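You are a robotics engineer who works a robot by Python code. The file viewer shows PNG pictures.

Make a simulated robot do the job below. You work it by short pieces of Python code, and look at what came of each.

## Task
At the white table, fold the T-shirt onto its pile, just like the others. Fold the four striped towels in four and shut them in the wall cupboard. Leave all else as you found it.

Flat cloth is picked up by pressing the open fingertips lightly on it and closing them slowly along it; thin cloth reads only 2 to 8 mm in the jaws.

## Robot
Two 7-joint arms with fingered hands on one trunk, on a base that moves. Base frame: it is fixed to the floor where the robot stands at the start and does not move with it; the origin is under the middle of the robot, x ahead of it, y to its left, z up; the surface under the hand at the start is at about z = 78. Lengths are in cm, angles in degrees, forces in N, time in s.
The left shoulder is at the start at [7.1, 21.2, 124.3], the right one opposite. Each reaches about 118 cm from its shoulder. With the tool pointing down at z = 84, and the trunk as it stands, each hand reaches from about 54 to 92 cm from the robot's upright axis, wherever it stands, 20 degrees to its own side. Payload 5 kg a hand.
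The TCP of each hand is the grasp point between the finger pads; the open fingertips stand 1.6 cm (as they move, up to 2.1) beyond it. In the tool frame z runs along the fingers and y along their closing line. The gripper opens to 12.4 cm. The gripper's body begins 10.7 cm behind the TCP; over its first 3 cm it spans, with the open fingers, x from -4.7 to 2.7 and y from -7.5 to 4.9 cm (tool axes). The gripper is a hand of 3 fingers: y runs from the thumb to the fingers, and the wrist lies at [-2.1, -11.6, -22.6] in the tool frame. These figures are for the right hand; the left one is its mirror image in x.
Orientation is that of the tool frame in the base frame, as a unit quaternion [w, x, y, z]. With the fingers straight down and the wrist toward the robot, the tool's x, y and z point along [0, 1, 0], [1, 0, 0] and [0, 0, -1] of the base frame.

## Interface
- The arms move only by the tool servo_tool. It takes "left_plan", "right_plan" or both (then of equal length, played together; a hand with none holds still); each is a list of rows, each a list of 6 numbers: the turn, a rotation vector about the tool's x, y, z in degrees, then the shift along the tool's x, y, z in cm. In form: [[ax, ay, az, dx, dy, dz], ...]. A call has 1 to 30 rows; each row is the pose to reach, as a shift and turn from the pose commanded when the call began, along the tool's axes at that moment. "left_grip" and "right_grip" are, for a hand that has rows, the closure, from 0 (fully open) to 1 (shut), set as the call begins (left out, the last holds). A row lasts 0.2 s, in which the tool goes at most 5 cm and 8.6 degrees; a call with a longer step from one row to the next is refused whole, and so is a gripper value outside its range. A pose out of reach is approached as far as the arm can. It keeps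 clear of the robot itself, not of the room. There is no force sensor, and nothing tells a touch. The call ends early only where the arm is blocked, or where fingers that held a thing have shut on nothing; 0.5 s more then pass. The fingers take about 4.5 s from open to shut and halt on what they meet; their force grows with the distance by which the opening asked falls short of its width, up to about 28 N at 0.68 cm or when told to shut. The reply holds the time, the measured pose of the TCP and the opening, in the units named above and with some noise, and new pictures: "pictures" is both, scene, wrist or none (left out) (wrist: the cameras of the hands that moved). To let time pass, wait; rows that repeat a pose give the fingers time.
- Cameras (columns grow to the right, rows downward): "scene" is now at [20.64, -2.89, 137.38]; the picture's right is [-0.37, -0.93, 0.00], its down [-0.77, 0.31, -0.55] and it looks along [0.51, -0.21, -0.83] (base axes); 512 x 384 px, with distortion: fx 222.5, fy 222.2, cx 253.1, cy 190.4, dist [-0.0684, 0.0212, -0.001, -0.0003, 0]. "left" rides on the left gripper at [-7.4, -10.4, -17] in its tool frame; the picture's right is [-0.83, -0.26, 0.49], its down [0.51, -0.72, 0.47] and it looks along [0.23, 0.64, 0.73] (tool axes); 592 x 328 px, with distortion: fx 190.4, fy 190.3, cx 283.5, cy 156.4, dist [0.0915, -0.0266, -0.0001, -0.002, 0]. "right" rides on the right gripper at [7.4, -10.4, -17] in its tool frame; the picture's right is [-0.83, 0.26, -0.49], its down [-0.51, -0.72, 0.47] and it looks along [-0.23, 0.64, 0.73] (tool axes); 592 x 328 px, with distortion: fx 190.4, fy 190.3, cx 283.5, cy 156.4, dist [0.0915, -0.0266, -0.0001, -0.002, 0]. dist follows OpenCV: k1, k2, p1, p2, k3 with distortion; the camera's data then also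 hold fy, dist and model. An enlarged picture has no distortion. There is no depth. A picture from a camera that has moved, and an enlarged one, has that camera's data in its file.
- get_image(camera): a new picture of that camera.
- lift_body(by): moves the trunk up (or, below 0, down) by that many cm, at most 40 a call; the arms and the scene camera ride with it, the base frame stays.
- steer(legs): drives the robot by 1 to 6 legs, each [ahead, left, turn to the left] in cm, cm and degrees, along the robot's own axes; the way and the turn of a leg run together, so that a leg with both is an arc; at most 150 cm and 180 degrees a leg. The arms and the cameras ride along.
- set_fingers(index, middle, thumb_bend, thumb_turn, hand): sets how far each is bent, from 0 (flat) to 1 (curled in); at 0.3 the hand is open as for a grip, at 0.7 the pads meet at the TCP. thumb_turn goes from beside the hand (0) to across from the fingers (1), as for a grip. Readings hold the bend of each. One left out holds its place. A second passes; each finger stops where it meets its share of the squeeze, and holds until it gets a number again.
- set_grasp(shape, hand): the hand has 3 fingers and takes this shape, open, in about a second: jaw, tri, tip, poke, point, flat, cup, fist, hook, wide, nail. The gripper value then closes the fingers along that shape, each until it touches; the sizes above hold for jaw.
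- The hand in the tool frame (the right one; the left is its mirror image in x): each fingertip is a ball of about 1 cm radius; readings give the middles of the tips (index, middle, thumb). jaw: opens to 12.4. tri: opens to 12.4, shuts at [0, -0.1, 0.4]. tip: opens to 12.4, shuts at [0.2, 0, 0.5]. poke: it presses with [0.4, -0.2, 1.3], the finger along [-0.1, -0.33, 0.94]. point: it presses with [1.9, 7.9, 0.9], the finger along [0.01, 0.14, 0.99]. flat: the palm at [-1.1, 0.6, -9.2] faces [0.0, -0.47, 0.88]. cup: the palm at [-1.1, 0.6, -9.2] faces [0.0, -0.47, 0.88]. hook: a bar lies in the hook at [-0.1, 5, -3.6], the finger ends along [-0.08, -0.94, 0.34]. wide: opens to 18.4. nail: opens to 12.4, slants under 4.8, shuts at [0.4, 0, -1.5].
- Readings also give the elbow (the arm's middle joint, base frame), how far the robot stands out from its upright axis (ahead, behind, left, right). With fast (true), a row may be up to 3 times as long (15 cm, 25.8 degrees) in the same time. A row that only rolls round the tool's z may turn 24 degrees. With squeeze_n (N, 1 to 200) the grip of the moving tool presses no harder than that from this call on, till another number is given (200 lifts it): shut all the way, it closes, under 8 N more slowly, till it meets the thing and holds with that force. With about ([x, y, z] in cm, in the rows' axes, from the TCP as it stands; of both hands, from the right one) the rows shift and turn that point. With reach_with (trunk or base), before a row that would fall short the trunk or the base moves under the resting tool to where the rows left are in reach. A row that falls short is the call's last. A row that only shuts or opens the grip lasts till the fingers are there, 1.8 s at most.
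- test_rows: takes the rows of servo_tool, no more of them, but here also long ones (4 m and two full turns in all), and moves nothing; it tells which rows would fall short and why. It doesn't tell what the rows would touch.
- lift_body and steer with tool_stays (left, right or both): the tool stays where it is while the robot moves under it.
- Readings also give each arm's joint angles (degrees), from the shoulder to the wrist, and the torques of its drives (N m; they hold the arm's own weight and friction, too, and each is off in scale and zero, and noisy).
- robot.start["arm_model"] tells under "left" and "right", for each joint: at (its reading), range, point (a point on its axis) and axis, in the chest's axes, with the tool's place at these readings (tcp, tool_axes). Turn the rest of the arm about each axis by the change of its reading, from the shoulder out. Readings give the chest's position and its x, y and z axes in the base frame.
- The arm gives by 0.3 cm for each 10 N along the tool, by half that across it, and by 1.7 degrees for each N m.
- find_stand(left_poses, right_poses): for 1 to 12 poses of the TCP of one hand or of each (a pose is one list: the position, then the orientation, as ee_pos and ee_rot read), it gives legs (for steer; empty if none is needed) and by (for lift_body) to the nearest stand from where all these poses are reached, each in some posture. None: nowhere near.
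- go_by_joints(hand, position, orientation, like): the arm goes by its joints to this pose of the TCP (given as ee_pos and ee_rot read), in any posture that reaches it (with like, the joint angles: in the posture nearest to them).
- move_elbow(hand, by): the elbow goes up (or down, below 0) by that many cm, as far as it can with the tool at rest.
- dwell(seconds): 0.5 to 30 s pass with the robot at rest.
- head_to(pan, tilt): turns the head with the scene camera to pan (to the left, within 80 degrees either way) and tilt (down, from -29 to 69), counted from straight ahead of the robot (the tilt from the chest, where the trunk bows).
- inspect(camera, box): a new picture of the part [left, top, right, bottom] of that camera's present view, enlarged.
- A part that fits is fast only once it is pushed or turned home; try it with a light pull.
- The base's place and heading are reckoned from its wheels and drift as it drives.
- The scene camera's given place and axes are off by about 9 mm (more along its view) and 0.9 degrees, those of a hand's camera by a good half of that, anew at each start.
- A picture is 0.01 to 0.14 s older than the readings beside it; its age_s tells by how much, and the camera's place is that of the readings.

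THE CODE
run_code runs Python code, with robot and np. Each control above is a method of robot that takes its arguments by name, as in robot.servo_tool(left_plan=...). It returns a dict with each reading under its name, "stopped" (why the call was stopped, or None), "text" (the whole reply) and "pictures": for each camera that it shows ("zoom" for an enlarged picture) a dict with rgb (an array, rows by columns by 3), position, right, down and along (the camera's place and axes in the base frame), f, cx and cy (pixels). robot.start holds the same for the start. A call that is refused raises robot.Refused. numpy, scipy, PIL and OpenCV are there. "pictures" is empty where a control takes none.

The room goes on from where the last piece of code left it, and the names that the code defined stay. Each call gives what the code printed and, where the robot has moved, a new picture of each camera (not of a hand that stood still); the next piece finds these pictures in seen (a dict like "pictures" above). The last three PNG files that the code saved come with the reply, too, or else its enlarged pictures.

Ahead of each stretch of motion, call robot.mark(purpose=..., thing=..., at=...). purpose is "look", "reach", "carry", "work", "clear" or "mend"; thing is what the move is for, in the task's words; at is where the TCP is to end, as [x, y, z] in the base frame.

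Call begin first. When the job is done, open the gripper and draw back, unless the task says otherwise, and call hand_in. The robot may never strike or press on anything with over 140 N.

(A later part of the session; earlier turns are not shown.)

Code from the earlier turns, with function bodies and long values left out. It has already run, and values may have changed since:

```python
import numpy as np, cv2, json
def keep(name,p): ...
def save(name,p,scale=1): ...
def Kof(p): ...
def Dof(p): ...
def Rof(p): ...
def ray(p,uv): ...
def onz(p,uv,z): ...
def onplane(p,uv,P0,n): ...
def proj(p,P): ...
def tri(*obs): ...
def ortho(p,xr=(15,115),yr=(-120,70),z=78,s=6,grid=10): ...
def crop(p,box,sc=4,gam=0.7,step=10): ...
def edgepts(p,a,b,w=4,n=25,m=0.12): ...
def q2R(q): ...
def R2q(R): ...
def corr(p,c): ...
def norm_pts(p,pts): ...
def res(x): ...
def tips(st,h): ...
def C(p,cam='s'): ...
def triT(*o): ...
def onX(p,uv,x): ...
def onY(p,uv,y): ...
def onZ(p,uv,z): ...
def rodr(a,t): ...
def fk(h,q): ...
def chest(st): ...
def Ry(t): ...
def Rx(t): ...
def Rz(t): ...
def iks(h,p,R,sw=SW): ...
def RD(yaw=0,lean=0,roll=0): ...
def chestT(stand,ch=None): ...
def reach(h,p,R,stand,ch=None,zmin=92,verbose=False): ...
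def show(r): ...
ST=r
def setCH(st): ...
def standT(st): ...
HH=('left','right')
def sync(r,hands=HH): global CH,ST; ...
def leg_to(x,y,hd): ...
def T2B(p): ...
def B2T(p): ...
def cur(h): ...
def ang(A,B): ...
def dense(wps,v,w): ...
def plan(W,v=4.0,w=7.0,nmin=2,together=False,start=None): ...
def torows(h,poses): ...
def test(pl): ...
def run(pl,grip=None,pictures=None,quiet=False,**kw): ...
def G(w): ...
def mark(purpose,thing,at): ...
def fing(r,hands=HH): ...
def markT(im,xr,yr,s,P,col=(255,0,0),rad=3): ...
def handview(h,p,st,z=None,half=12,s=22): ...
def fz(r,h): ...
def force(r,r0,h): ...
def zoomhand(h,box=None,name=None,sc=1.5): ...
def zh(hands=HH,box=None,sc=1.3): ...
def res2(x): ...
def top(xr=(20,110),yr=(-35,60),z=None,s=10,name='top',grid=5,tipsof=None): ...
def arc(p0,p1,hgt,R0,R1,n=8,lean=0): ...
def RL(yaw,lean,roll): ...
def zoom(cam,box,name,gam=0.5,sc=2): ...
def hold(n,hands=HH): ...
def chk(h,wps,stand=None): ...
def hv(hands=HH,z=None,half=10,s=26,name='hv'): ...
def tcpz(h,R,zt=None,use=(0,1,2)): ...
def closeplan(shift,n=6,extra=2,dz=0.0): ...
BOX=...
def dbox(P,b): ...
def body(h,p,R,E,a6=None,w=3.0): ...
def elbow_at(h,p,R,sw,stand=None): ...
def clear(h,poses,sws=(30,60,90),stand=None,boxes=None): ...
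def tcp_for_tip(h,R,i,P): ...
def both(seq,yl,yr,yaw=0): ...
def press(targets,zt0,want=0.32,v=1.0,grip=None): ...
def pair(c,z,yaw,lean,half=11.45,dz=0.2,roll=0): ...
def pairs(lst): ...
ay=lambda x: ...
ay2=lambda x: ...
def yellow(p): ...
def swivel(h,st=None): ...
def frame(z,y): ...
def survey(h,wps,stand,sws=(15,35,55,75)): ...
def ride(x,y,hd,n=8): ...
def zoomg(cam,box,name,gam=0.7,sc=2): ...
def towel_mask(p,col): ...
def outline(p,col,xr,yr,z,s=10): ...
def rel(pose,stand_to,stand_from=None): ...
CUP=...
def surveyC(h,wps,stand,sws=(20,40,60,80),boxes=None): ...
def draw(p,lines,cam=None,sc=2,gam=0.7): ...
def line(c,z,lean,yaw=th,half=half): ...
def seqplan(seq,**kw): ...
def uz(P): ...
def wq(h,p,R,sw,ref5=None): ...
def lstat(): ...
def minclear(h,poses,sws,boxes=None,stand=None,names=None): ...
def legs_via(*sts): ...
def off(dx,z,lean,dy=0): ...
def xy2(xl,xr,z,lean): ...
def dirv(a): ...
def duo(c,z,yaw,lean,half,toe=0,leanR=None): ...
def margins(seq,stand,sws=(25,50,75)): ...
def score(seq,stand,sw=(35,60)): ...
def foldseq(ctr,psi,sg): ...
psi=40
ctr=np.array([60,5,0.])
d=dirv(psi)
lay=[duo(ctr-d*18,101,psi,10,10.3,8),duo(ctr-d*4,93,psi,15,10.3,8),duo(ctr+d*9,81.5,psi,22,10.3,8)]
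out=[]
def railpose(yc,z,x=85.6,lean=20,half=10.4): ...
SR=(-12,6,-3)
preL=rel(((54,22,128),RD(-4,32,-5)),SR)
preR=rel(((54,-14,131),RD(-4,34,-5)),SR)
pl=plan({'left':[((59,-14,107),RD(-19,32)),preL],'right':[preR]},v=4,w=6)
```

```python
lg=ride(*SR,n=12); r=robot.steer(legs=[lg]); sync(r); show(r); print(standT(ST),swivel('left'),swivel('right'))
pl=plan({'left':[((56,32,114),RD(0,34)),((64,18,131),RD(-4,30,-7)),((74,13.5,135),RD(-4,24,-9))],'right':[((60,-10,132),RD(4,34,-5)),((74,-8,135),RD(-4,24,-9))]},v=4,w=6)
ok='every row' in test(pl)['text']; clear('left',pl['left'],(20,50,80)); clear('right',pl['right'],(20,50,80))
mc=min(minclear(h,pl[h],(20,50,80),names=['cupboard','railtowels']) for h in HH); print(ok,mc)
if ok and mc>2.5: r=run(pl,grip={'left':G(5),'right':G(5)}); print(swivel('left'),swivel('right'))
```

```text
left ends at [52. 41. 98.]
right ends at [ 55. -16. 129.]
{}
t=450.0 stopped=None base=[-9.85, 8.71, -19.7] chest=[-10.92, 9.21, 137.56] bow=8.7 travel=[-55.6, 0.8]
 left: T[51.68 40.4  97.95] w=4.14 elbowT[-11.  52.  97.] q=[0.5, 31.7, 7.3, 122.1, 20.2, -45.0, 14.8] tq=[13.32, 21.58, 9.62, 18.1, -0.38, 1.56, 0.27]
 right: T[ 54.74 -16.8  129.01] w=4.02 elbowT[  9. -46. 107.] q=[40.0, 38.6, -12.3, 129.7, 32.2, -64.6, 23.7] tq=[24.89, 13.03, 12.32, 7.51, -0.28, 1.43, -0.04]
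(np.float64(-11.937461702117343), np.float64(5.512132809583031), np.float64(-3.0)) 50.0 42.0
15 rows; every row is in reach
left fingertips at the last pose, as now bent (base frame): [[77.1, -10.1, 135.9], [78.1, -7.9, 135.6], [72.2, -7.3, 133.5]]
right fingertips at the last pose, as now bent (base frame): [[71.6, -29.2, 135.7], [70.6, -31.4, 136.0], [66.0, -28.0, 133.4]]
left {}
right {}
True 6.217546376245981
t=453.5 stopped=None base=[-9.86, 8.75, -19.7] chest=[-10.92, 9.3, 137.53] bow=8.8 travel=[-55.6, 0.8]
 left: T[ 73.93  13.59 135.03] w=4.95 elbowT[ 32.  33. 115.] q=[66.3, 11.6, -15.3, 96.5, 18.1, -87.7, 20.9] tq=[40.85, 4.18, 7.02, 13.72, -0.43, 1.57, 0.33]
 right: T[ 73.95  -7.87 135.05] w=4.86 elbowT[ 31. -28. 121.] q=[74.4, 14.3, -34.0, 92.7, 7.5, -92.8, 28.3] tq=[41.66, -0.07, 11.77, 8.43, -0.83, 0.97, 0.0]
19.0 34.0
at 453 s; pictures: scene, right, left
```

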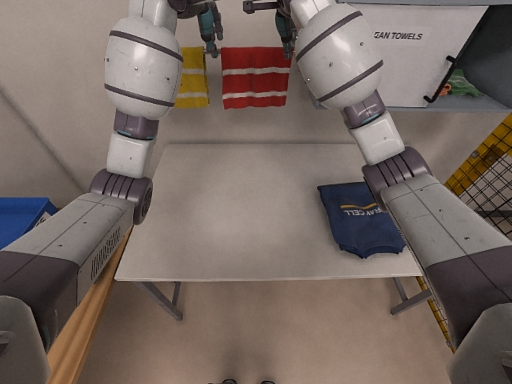

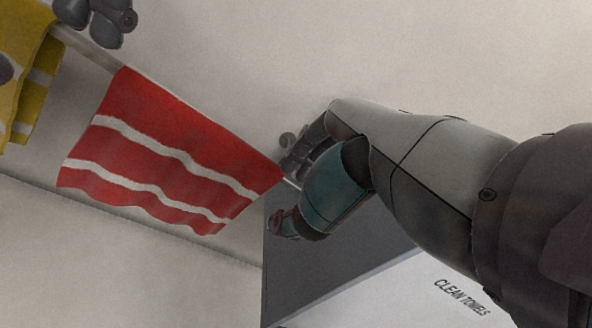

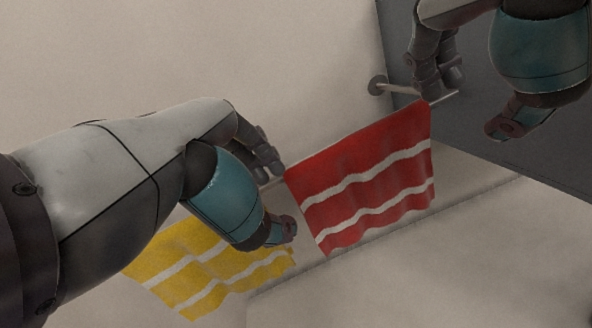

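```python
pa=robot.inspect(camera='scene',box=[195,25,305,110])['pictures']['zoom']; pb=robot.inspect(camera='right',box=[40,10,330,250])['pictures']['zoom']; pc=robot.inspect(camera='left',box=[240,70,480,270])['pictures']['zoom']
RLn=[((85.6,-16,129.7),(85.6,51,129.7))]
save('a',draw(pa,RLn)); save('b',draw(pb,RLn,'right')); save('c',draw(pc,RLn,'left'))
```

```text
at 453 s; pictures: a.png, b.png, c.png
```

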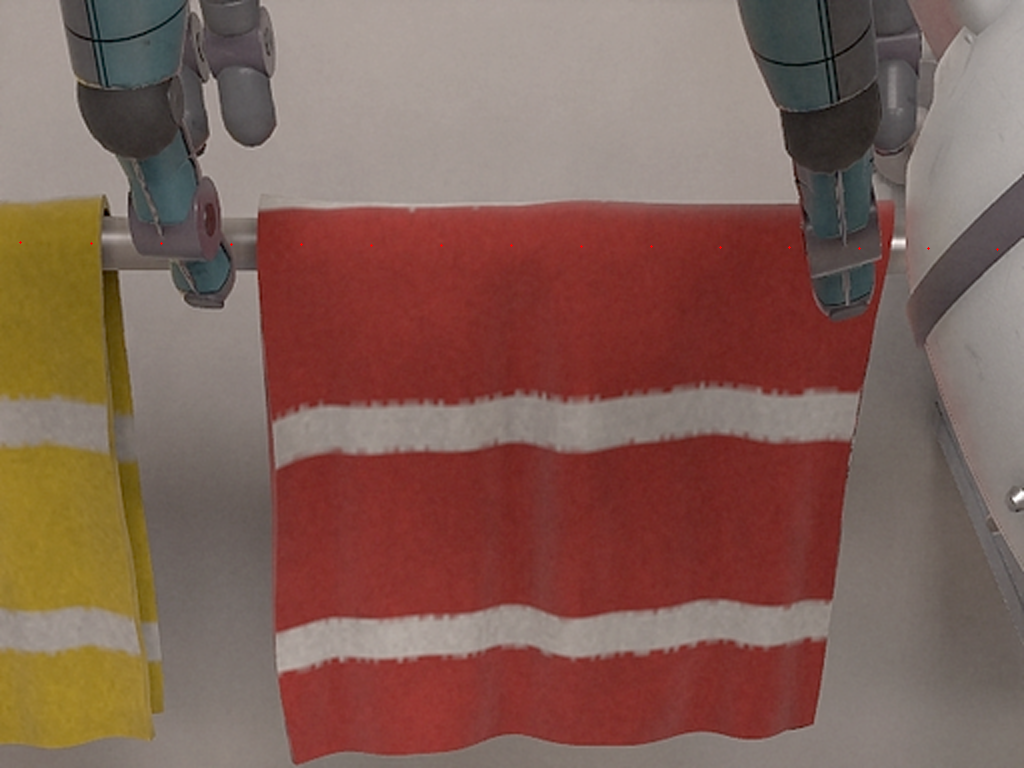

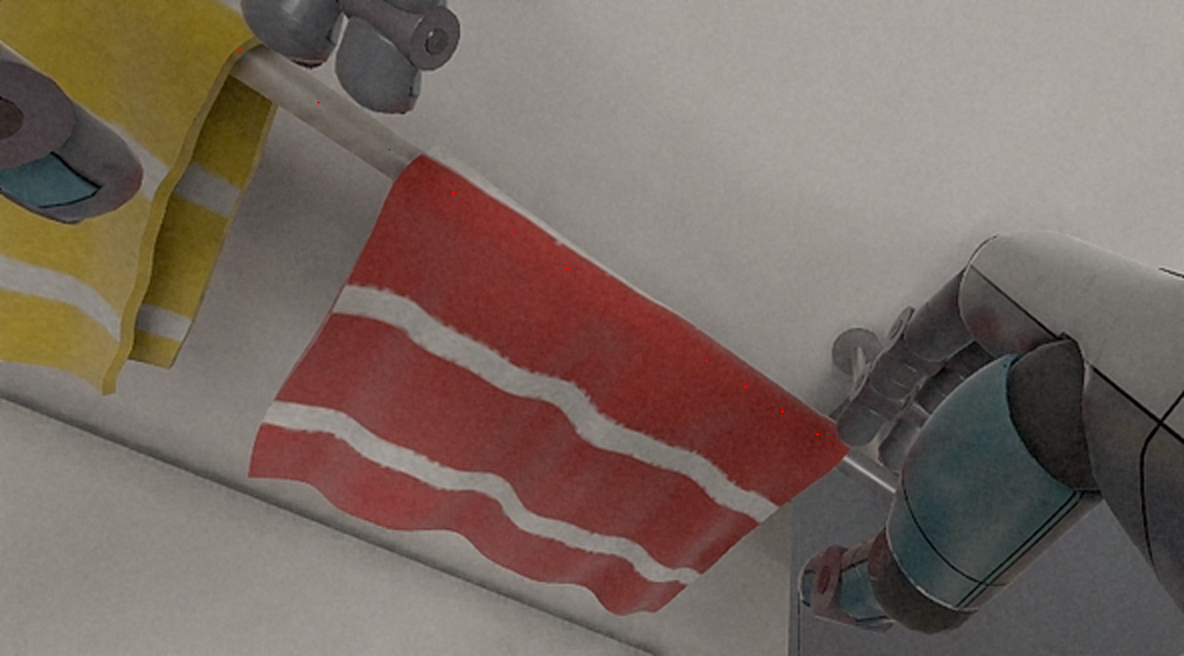

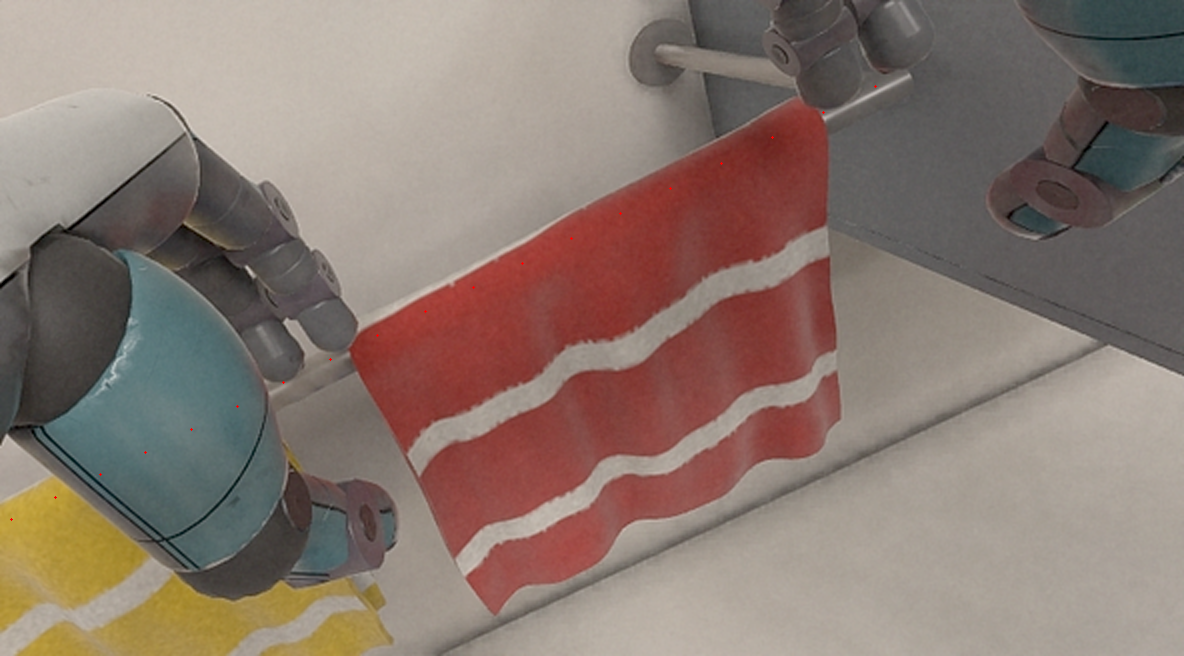

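```python
A_=C(pa);B_=C(pb,'right');C_=C(pc,'left')
def xz_ray(p,uv):
    a=onX(p,uv,80);b=onX(p,uv,90); return a,b
def railfit(obs):
    M=[];v=[]
    for p,uv in obs:
        a,b=xz_ray(p,uv); d_=(b-a)[[0,2]]; n=np.array([-d_[1],d_[0]])/np.linalg.norm(d_); M.append(n); v.append(n@a[[0,2]])
    return np.linalg.lstsq(np.array(M),np.array(v),rcond=None)[0]
print('near left', railfit([(A_,(245/2,243.5/2)),(B_,(315/2,106/2))]), railfit([(A_,(245/2,243.5/2)),(C_,(300/2,383/2))]))
print('near right', railfit([(A_,(900/2,248/2)),(B_,(870/2,477/2))]), railfit([(A_,(900/2,248/2)),(C_,(870/2,104/2))]))
print('edges',onX(A_,(259/2,243/2),84),onX(A_,(889/2,245/2),84),onX(B_,(405/2,170/2),84),onX(C_,(826/2,125/2),84),onX(C_,(355/2,360/2),84),onX(B_,(845/2,455/2),84))
print('stripe pts',triT((A_,(274/2,420/2)),(B_,(345/2,286/2)),(C_,(407/2,452/2))),triT((A_,(861/2,391/2)),(B_,(778/2,509/2)),(C_,(828/2,226/2))))
print('hem',triT((A_,(295/2,764/2)),(B_,(248/2,478/2)),(C_,(497/2,615/2))),triT((A_,(814/2,723/2)),(C_,(840/2,417/2))))
```

```text
near left [ 84.83 129.9 ] [ 84.09 130.11]
near right [ 83.9  130.15] [ 83.23 130.34]
edges [ 84.    13.42 130.15] [ 84.   -11.35 130.22] [ 84.    13.25 130.19] [ 84.   -12.   129.89] [ 84.    13.38 129.92] [ 84.   -12.09 130.43]
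stripe pts (array([ 83. ,  13.3, 124. ]), [0.11, 0.16, 0.06]) (array([ 82.8, -10.8, 125.3]), [0.05, 0.2, 0.18])
hem (array([ 82.8,  13.6, 109.1]), [0.15, 0.15, 0.06]) (array([ 84. , -10.8, 110.6]), [0.03, 0.03])
at 453 s; pictures: none, as the robot has not moved
```

```python
RLr=RD(-10,20,-8); RRr=RD(-3,20,-8)
pl=plan({'left':[((83.4,11.0,134.3),RLr)],'right':[((82.9,-9.0,134.3),RRr)]},v=2.5,w=4,together=True)
t=test(pl); ok='every row' in t['text']; clear('right',pl['right'],(20,50,80))
if ok: r=run(pl,grip={'left':G(6.5),'right':G(6.5)}); print(swivel('left'),swivel('right'))
pa=robot.inspect(camera='scene',box=[195,25,305,110])['pictures']['zoom']; pb=robot.inspect(camera='right',box=[0,30,360,290])['pictures']['zoom']; pc=robot.inspect(camera='left',box=[220,30,580,290])['pictures']['zoom']
RLn=[((83.6,-16,130.1),(85.0,35,130.0))]
save('a',draw(pa,RLn)); save('b',draw(pb,RLn,'right')); save('c',draw(pc,RLn,'left'))
```

```text
5 rows; every row is in reach
left fingertips at the last pose, as now bent (base frame): [[85.7, -15.7, 135.2], [86.9, -13.5, 134.8], [80.1, -11.9, 132.8]]
right fingertips at the last pose, as now bent (base frame): [[80.2, -32.8, 134.9], [79.4, -35.0, 135.3], [73.7, -31.3, 132.7]]
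right {('cupboard', 20): (4.2, 4, 9), ('railtowels', 20): (5.4, 4, 6), ('cupboard', 50): (4.6, 4, 9), ('railtowels', 50): (5.4, 4, 6), ('cupboard', 80): (5.2, 4, 9), ('railtowels', 80): (5.4, 4, 6)}
t=454.9 stopped=None base=[-9.86, 8.75, -19.7] chest=[-10.92, 9.29, 137.57] bow=8.6 travel=[-55.6, 0.8]
 left: T[ 83.34  11.13 134.35] w=6.21 elbowT[ 35.  34. 123.] q=[76.7, 12.6, -23.1, 74.0, 28.2, -76.7, 16.6] tq=[44.69, 3.96, 8.82, 15.4, -0.27, 1.45, 0.25]
 right: T[ 82.85  -8.89 134.36] w=6.24 elbowT[ 33. -24. 125.] q=[80.5, 10.2, -33.0, 72.5, 10.9, -83.4, 23.8] tq=[44.97, -0.81, 10.94, 11.43, -0.61, 0.99, -0.08]
26.0 32.0
at 455 s; pictures: scene, right, left, a.png, b.png, c.png
```

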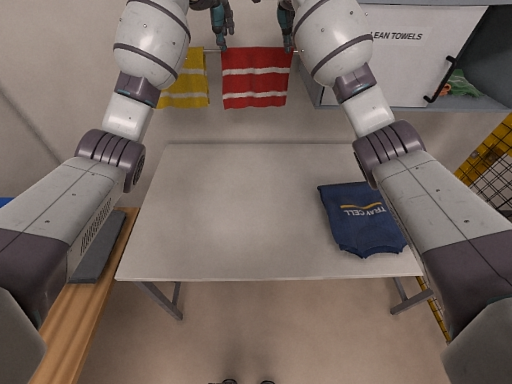

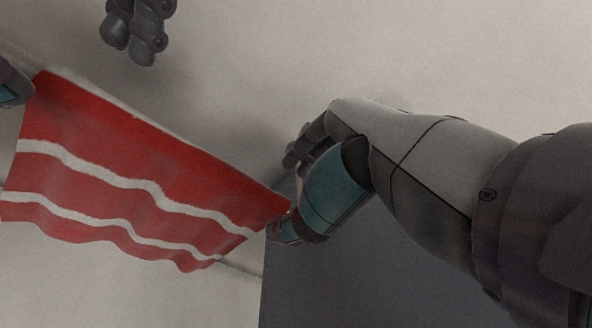

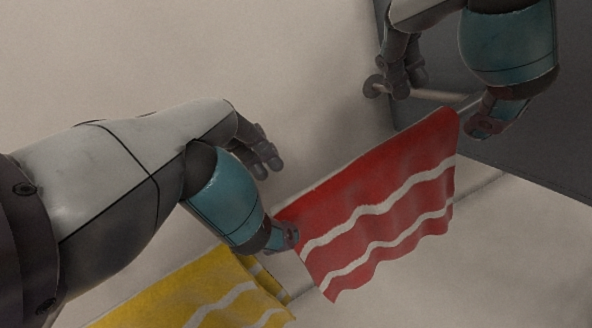

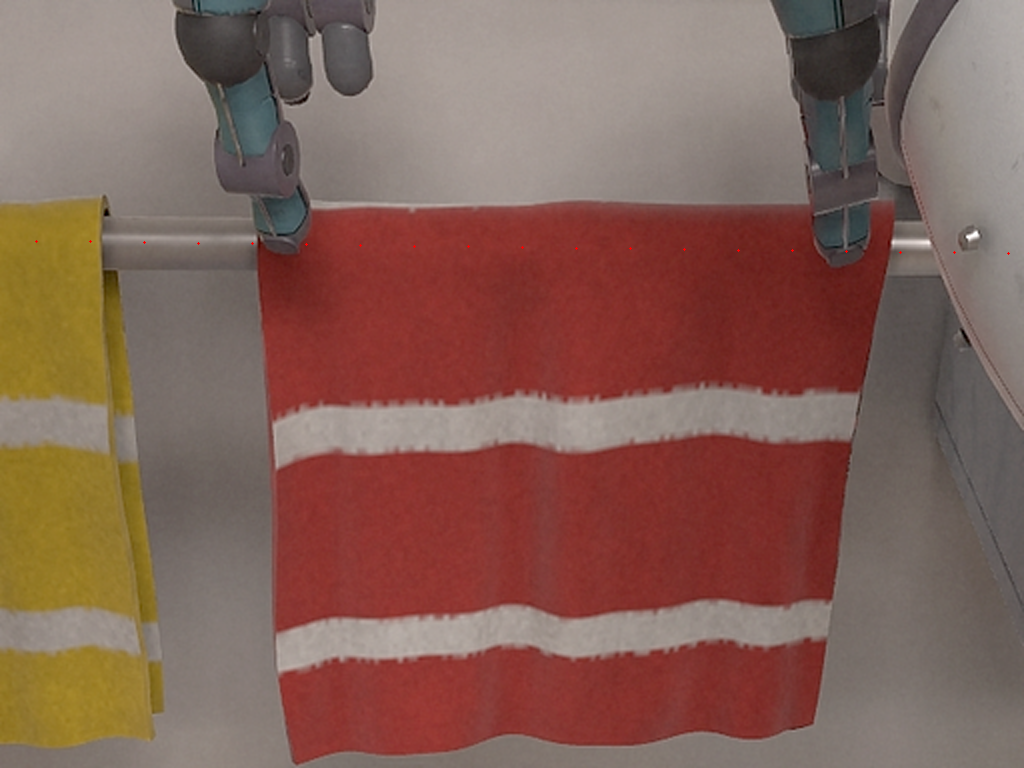

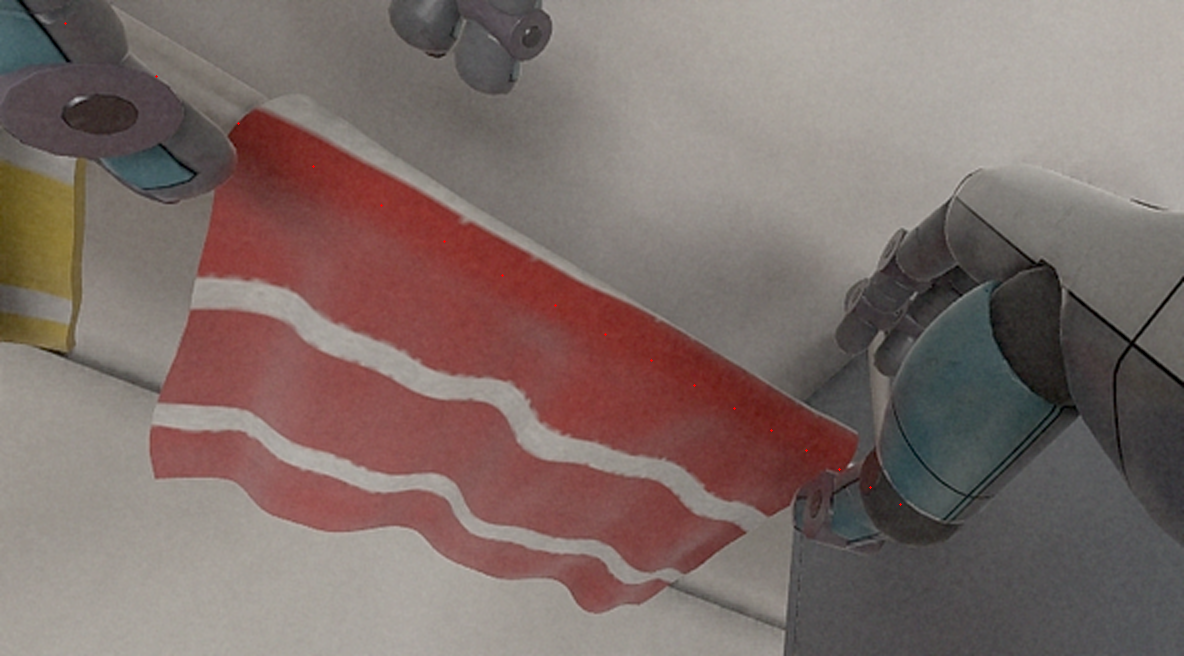

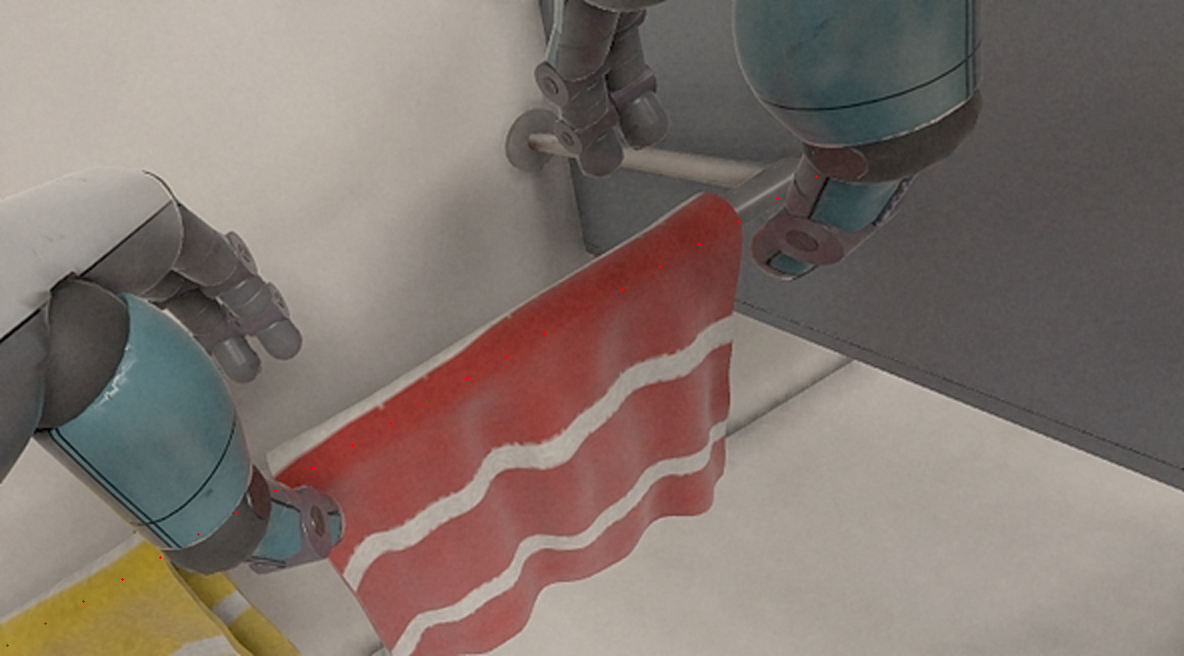

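```python
RLr=RD(-10,13,-8); RRr=RD(-3,13,-8)
gl=np.array([84.95,10.8,130.0]); gr=np.array([84.9,-9.0,130.0])
pl=plan({'left':[(gl+[-0.5,0.2,2.3],RLr),(gl,RLr)],'right':[(gr+[-0.6,0.2,2.3],RRr),(gr,RRr)]},v=1.3,w=3,together=True)
ok='every row' in test(pl)['text']; clear('right',pl['right'],(20,50,80)); mc=minclear('right',pl['right'],(20,50,80),names=['cupboard'])
if ok and mc>2:
    r=run(pl,quiet=True); fing(r)
    r=run(hold(9),grip={'left':1,'right':1},squeeze_n=8,quiet=True); fing(r)
zh()
```

```text
6 rows; every row is in reach
left fingertips at the last pose, as now bent (base frame): [[87.8, -16.7, 130.6], [89.0, -14.5, 130.3], [80.8, -12.1, 128.8]]
right fingertips at the last pose, as now bent (base frame): [[82.9, -33.6, 130.4], [82.1, -35.9, 130.7], [74.8, -31.6, 128.7]]
right {('cupboard', 20): (2.6, 5, 9), ('railtowels', 20): (1.0, 5, 6), ('cupboard', 50): (3.0, 5, 11), ('railtowels', 50): (1.0, 5, 6), ('cupboard', 80): (2.5, 5, 10), ('railtowels', 80): (1.0, 5, 6)}
 left err=[-0.    0.17  0.09] w=6.21 bend=[0.49, 0.49, 0.52, 1.0] tipz=[130.72 130.26 128.83] tool=[[-0.86, 4.22, 0.46], [1.62, 4.18, 0.58], [0.0, -4.35, 0.28]]
 right err=[0.   0.12 0.06] w=6.24 bend=[0.49, 0.49, 0.51, 1.0] tipz=[130.43 130.72 128.77] tool=[[0.81, 4.23, 0.49], [-1.5, 4.19, 0.5], [-0.04, -4.31, 0.34]]
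 left err=[ 0.05  0.16 -0.01] w=1.14 bend=[0.66, 0.69, 0.62, 1.0] tipz=[129.88 129.42 128.99] tool=[[-0.83, 1.54, 0.6], [1.68, 0.88, 0.56], [-0.04, -2.51, 0.45]]
 right err=[ 0.1   0.08 -0.03] w=1.11 bend=[0.68, 0.67, 0.62, 1.0] tipz=[129.53 129.88 128.96] tool=[[0.89, 0.97, 0.56], [-1.48, 1.41, 0.63], [0.05, -2.61, 0.43]]
at 461 s; pictures: scene, right, left, zh.png
```

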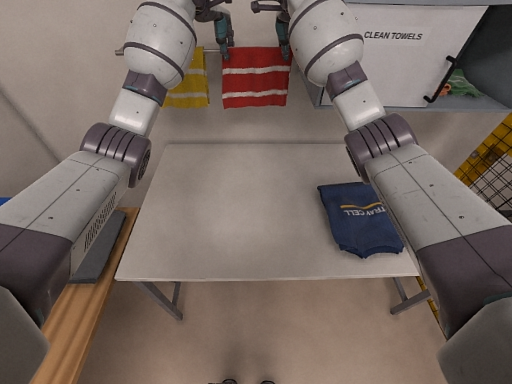

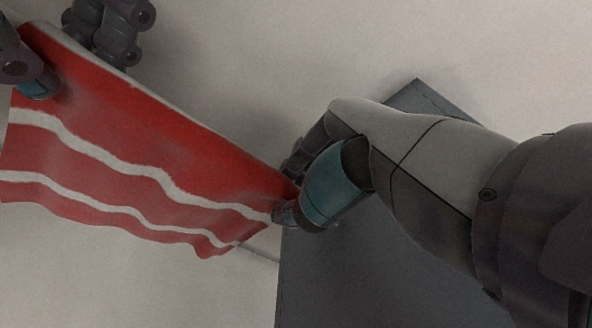

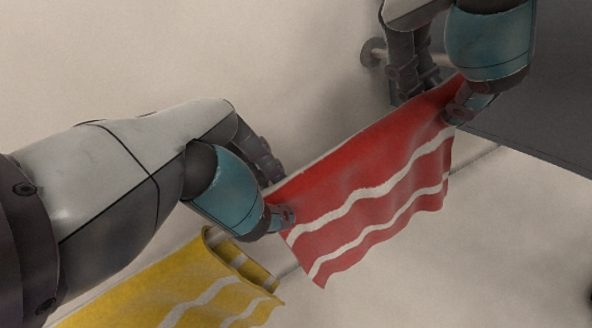

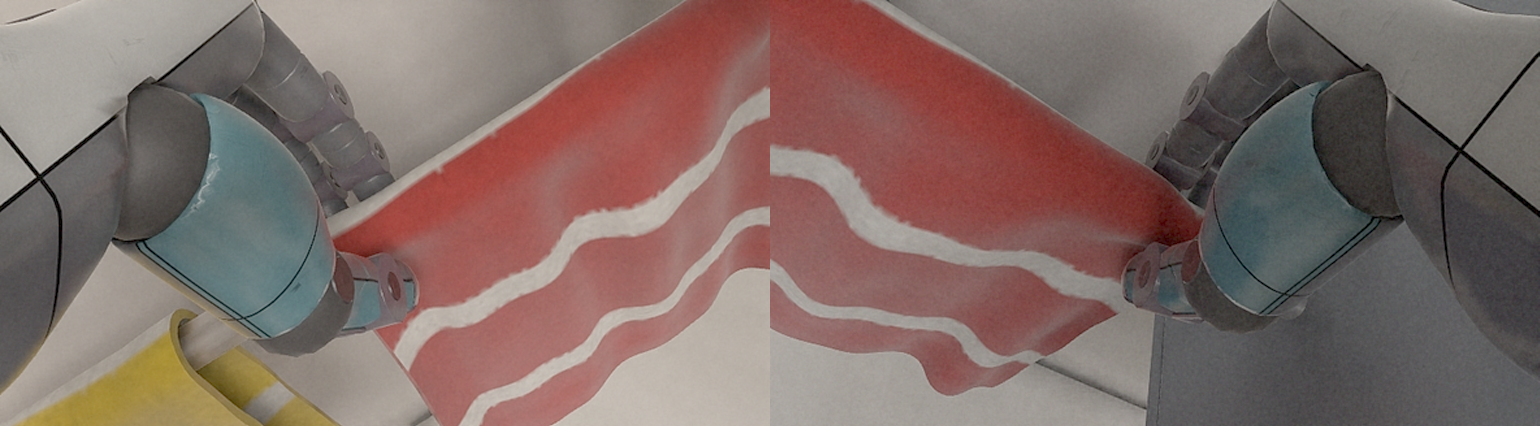

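```python
mark('carry','red striped towel',(73.5,2.9,81.5))
up=np.array([-0.2,0.05,0.98]); hs=np.cumsum([0.25]*5+[0.18]*13)
st_={h:cur(h) for h in HH}
pl={h:[(st_[h][0]+up*s,st_[h][1]) for s in hs[:9]] for h in HH}; r=run(pl,quiet=True); fing(r)
pl={h:[(st_[h][0]+up*s,st_[h][1]) for s in hs[9:]] for h in HH}; r=run(pl,quiet=True); fing(r)
zh(); zoomg('scene',[195,15,305,100],'z1')
```

```text
left err=[-0.04  0.17  0.39] w=0.24 bend=[0.71, 0.7, 0.65, 1.0] tipz=[132.15 131.62 131.58] tool=[[-0.86, 0.66, 0.46], [1.59, 0.75, 0.68], [-0.05, -1.79, 0.34]]
 right err=[-0.07  0.17  0.49] w=0.66 bend=[0.7, 0.71, 0.64, 1.0] tipz=[132.03 132.4  131.88] tool=[[0.87, 0.68, 0.45], [-1.5, 0.76, 0.41], [-0.1, -1.72, 0.16]]
 left err=[-0.01  0.1  -0.02] w=0.12 bend=[0.71, 0.71, 0.65, 1.0] tipz=[133.38 132.8  132.78] tool=[[-0.75, 0.65, 0.38], [1.54, 0.3, 0.57], [-0.05, -1.79, 0.34]]
 right err=[-0.01  0.1   0.09] w=0.0 bend=[0.69, 0.71, 0.66, 1.0] tipz=[133.03 133.44 132.83] tool=[[0.75, 0.39, 0.59], [-1.46, 0.38, 0.47], [-0.03, -1.71, 0.41]]
at 467 s; pictures: scene, right, left, zh.png, z1.png
```

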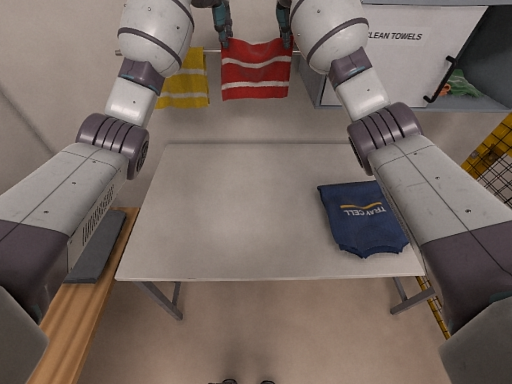

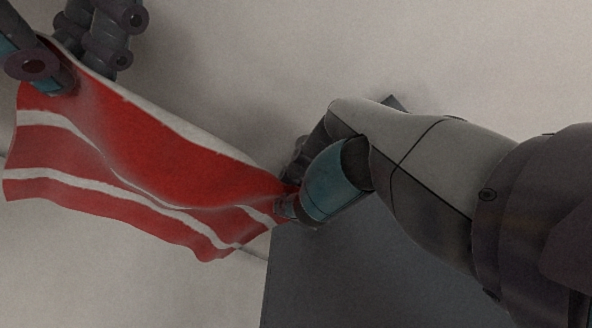

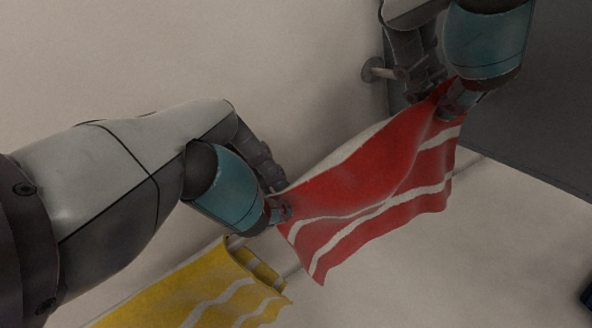

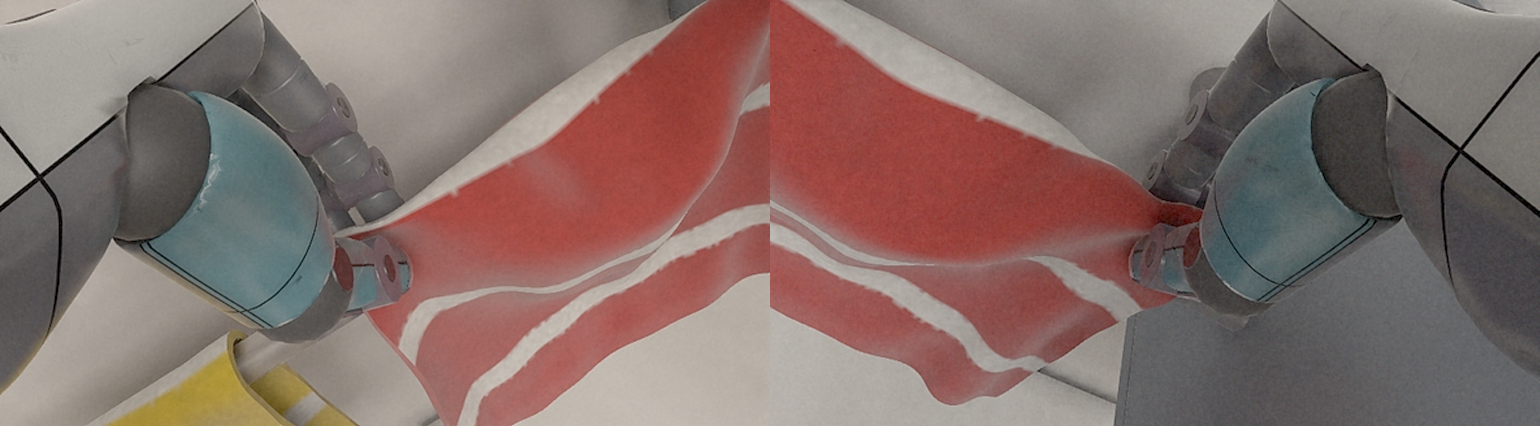

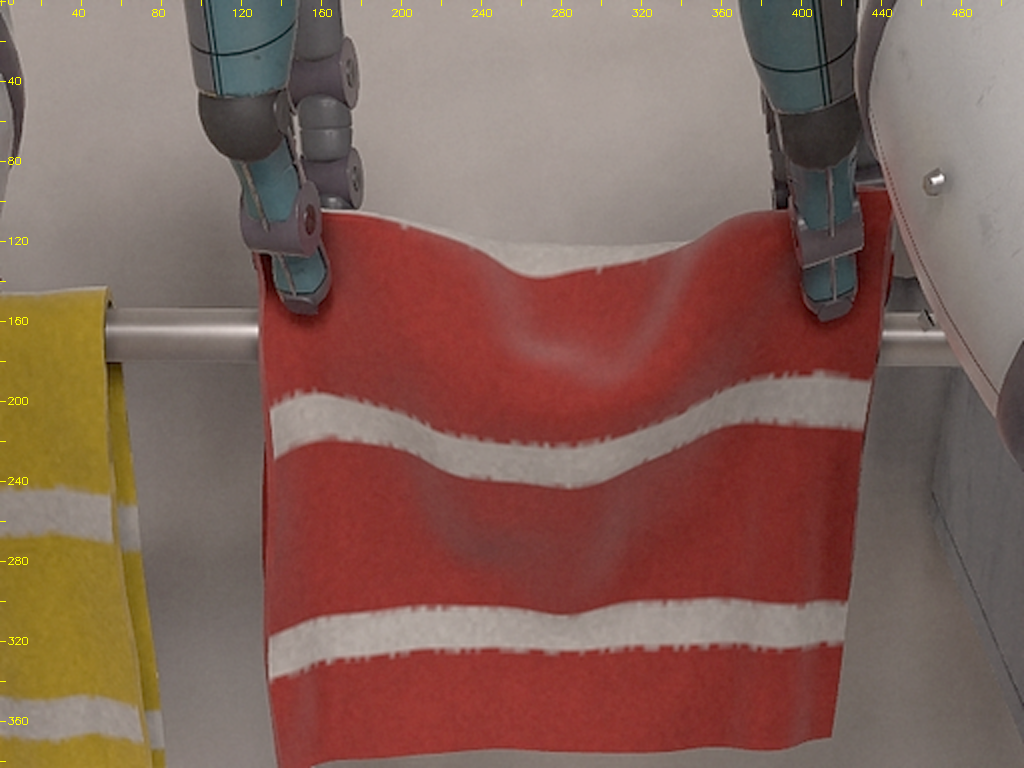

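```python
def rp(x,z,lean,roll,yc=3,half=11.0,toeL=-8,toeR=0): return {'left':(np.array([x,yc+half,z]),RD(toeL,lean,roll)),'right':(np.array([x,yc-half,z]),RD(toeR,lean,roll))}
r=run(hold(2),grip={'left':1,'right':1},squeeze_n=200,quiet=True)
seq=[rp(82.5,138,20,-8,2.2,10.8,-9,-3),rp(76,142,32,-7,3.5),rp(66,141,40,-4,4.5),rp(58,133,38,0,5),rp(55,122,28,0,5,11,-6,4)]
pl=seqplan(seq,v=3,w=5); ok='every row' in test(pl)['text']; clear('right',pl['right'],(20,50,80)); mc=minclear('right',pl['right'],(20,50,80),names=['cupboard']); print(len(pl['left']),ok,mc)
margins(seq,standT(ST))
if ok and mc>2.3:
    r=run(pl); fing(r); print(swivel('left'),swivel('right'))
```

```text
17 rows; every row is in reach
left fingertips at the last pose, as now bent (base frame): [[57.5, -1.4, 121.7], [58.2, 0.7, 121.7], [56.1, -0.1, 120.9]]
right fingertips at the last pose, as now bent (base frame): [[51.7, -20.7, 121.8], [51.0, -23.1, 121.8], [49.7, -21.3, 121.0]]
right {('cupboard', 20): (4.9, 0, 9), ('railtowels', 20): (5.2, 0, 6), ('cupboard', 50): (3.8, 0, 11), ('railtowels', 50): (5.2, 0, 6), ('cupboard', 80): (4.2, 0, 11), ('railtowels', 80): (5.2, 0, 6)}
17 True 3.822859573387831
   l:35/44/56 q6=-71  r:29/33/42 q6=-82
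   l:35/45/50 q6=-70  r:29/33/41 q6=-82
   l:29/29/29 q6=-75  r:26/29/31 q6=-86
   l:15/15/15 q6=-83  r:18/18/18 q6=-88
   l:13/13/13 q6=-87  r:16/16/16 q6=-85
t=471.6 stopped=None base=[-9.85, 8.75, -19.7] chest=[-10.91, 9.31, 137.55] bow=8.7 travel=[-55.6, 0.8]
 left: T[ 55.    16.07 121.95] w=0.0 elbowT[ 19.  46. 104.] q=[43.9, 26.6, -23.2, 130.6, 11.7, -90.9, 32.9] tq=[28.57, 7.99, 10.09, 10.62, -1.06, 1.26, 0.2]
 right: T[ 54.96  -5.9  122.02] w=0.0 elbowT[ 17. -36. 105.] q=[48.0, 24.9, -29.7, 127.9, 11.7, -89.6, 35.1] tq=[29.21, 3.5, 11.29, 8.17, -0.7, 0.99, -0.2]
 left err=[ 0.    0.07 -0.05] w=0.0 bend=[0.7, 0.71, 0.67, 1.0] tipz=[121.72 121.65 120.85] tool=[[-1.02, 0.49, 0.53], [1.42, 0.27, 0.48], [-0.22, -1.61, 0.39]]
 right err=[-0.04  0.1   0.02] w=0.0 bend=[0.7, 0.71, 0.67, 1.0] tipz=[121.73 121.67 121.01] tool=[[0.92, 0.33, 0.5], [-1.34, 0.22, 0.52], [-0.01, -1.51, 0.34]]
33.0 33.0
at 472 s; pictures: scene, right, left
```

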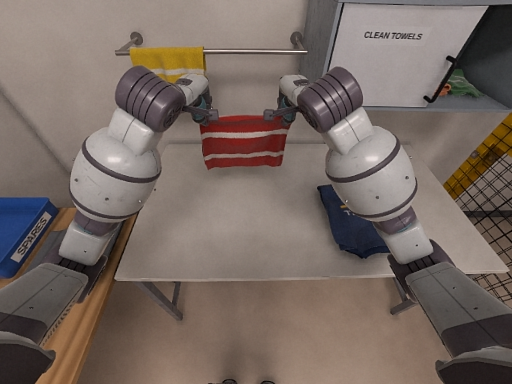

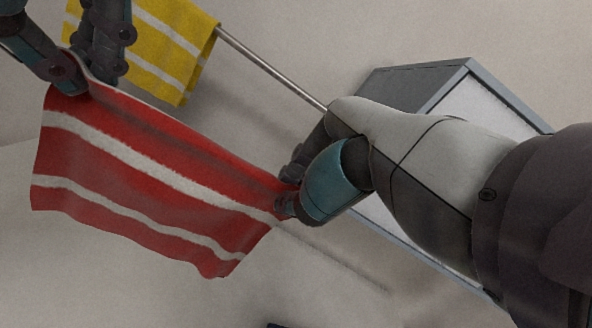

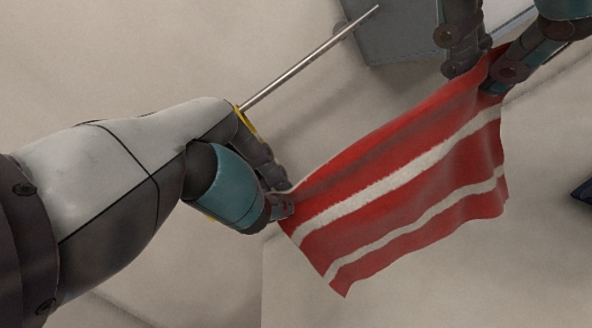

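```python
SLd=(-18,-30,32)
lg=ride(*SLd,n=10); print(lg)
r=robot.steer(legs=[lg]); sync(r); show(r); print(standT(ST),swivel('left'),swivel('right'))
half=11.0
start=duo(ctr-d*19,104,psi,12,half,6)
pl=seqplan([start],v=3.5,w=5); ok='every row' in test(pl)['text']; clear('left',pl['left'],(20,50,80)); clear('right',pl['right'],(20,50,80)); margins([start],standT(ST))
if ok: r=run(pl); fing(r); print(swivel('left'),swivel('right'))
zoomg('scene',[200,130,350,260],'z1')
```

```text
left ends at [ 31.  17. 122.]
right ends at [ 43.  -1. 122.]
{}
[-14.991429221004918, -33.42022505465878, 35.0]
t=477.6 stopped=None base=[-25.89, -22.56, 16.5] chest=[-26.85, -22.94, 137.53] bow=8.7 travel=[-55.6, 0.8]
 left: T[ 30.02  18.6  121.89] w=0.0 elbowT[-17.  21. 104.] q=[43.9, 26.6, -23.2, 130.5, 11.8, -90.9, 32.8] tq=[28.03, 8.37, 10.95, 10.34, -1.19, 1.31, 0.28]
 right: T[ 42.89   0.76 121.98] w=0.0 elbowT[ 30. -45. 105.] q=[48.1, 24.9, -29.7, 127.8, 11.7, -89.6, 35.1] tq=[29.43, 4.34, 11.47, 8.35, -1.07, 0.94, -0.06]
(np.float64(-18.315171063735704), np.float64(-29.048239342619347), np.float64(33.2)) 33.0 33.0
9 rows; every row is in reach
left fingertips at the last pose, as now bent (base frame): [[37.8, -10.7, 103.7], [37.0, -8.4, 103.6], [35.8, -10.4, 103.4]]
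right fingertips at the last pose, as now bent (base frame): [[45.8, -29.1, 103.6], [46.8, -31.1, 103.6], [44.5, -30.8, 103.4]]
left {}
right {}
   l:17/19/27 q6=-96  r:26/26/26 q6=-72
t=480.2 stopped=None base=[-25.89, -22.59, 16.5] chest=[-26.88, -23.07, 137.53] bow=8.7 travel=[-55.6, 0.8]
 left: T[ 38.4    1.05 103.95] w=0.0 elbowT[-9. 10. 99.] q=[42.5, 11.6, -45.4, 116.0, -3.7, -98.0, 46.5] tq=[29.76, -1.66, 10.34, 14.41, -1.42, 0.82, 0.23]
 right: T[ 52.49 -15.76 104.01] w=0.0 elbowT[ 25. -65. 105.] q=[29.5, 43.7, -16.6, 117.9, 37.0, -70.7, 20.5] tq=[23.32, 17.68, 14.33, 10.98, -0.59, 0.86, -0.11]
 left err=[ 0.02 -0.17 -0.05] w=0.0 bend=[0.71, 0.71, 0.67, 1.0] tipz=[103.55 103.53 103.22] tool=[[-1.01, 0.43, 0.5], [1.42, 0.3, 0.5], [-0.11, -1.66, 0.39]]
 right err=[-0.02 -0.12  0.01] w=0.0 bend=[0.7, 0.71, 0.67, 1.0] tipz=[103.59 103.62 103.41] tool=[[0.92, 0.33, 0.5], [-1.4, 0.17, 0.43], [0.02, -1.63, 0.27]]
22.0 53.0
at 480 s; pictures: scene, right, left, z1.png
```

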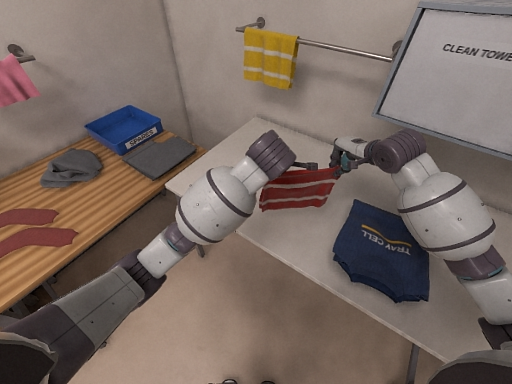

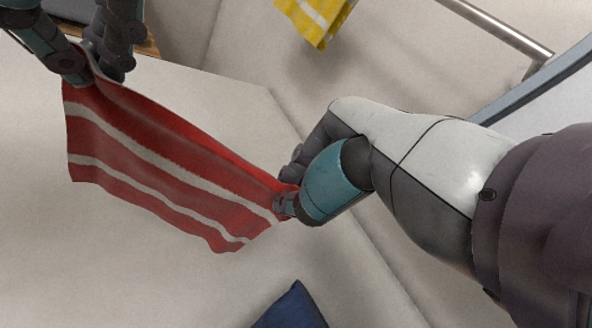

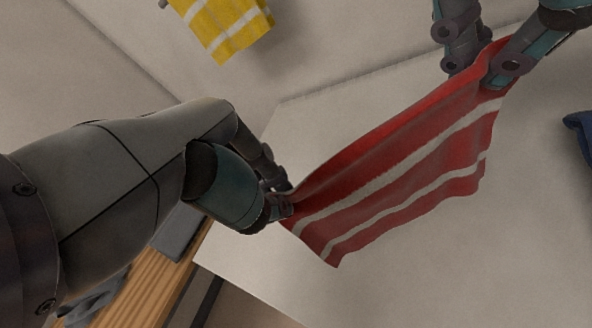

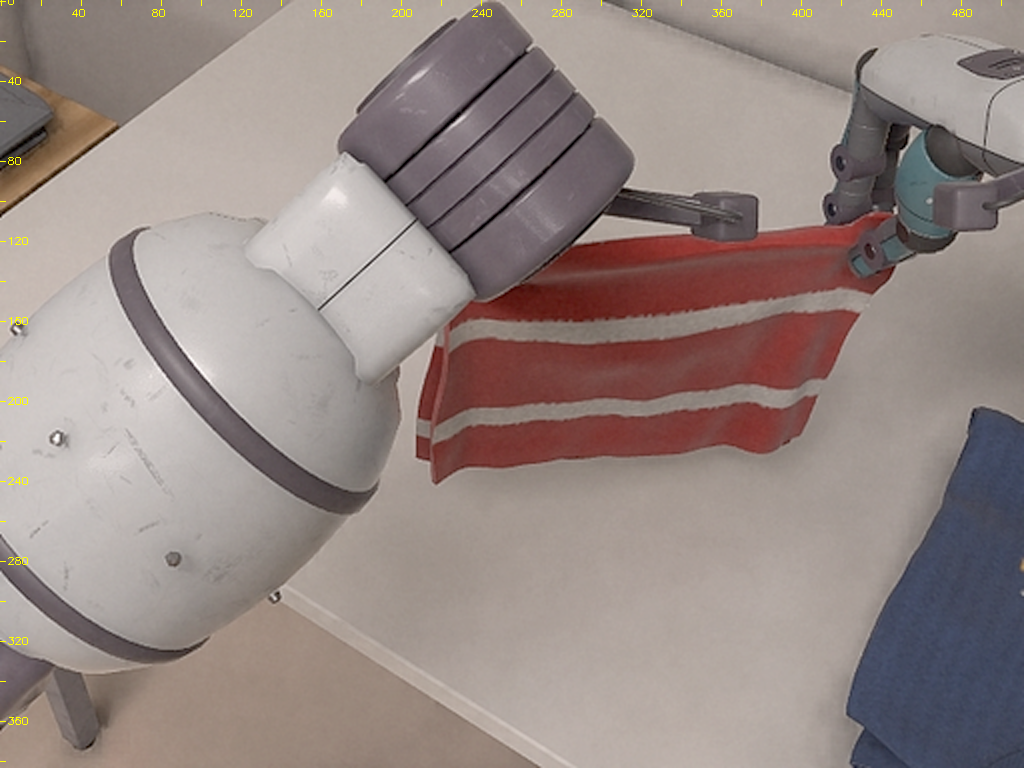

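```python
A_=C(robot.inspect(camera='scene',box=[200,130,350,260])['pictures']['zoom']); B_=C(seen['right'],'right'); C_=C(seen['left'],'left')
P1,e=triT((A_,(217.5,242)),(B_,(71,181)),(C_,(337,267))); print(P1,e,(P1-ctr)@d)
P2,e=triT((A_,(385,227)),(B_,(226,252)),(C_,(479,193))); print(P2,e,(P2-ctr)@d)
print([ (z,round(float((onZ(A_,(208,229),z)-ctr)@d),1),round(float((onZ(A_,(208,229),z)-ctr)@dirv(psi+90)),1)) for z in (80,81,82,83,84)], (P1-ctr)@dirv(psi+90))
```

```text
[36.1  1.9 83.8] [0.16, 0.1, 0.08] -20.301103780571843
[ 52.7 -15.7  82.1] [0.26, 0.66, 0.79] -18.8978279552799
[(80, -15.3, 13.5), (81, -16.1, 13.6), (82, -16.9, 13.7), (83, -17.6, 13.8), (84, -18.4, 14.0)] 12.987886097839459
at 481 s; pictures: 666_zoom.png
```

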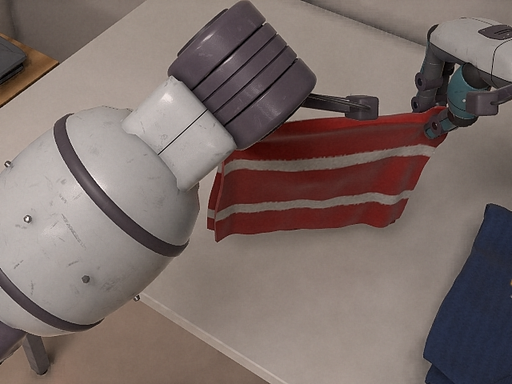

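```python
seq=[duo(ctr-d*17.5,100.6,psi,12,half,6),duo(ctr-d*13.5,99,psi,12,half,6),duo(ctr-d*7,97,psi,13,half,6)]
pl=seqplan(seq,v=2.4,w=5); r=run(pl,quiet=True); fing(r)
zoomg('scene',[200,130,350,260],'z1')
```

```text
left err=[-0.04 -0.03  0.04] w=0.0 bend=[0.71, 0.71, 0.67, 1.0] tipz=[96.65 96.62 96.29] tool=[[-1.01, 0.43, 0.5], [1.42, 0.3, 0.5], [-0.11, -1.66, 0.39]]
 right err=[-0.03 -0.01 -0.01] w=0.0 bend=[0.7, 0.71, 0.67, 1.0] tipz=[96.58 96.6  96.36] tool=[[0.92, 0.33, 0.5], [-1.4, 0.17, 0.43], [0.02, -1.63, 0.27]]
at 484 s; pictures: scene, right, left, z1.png
```

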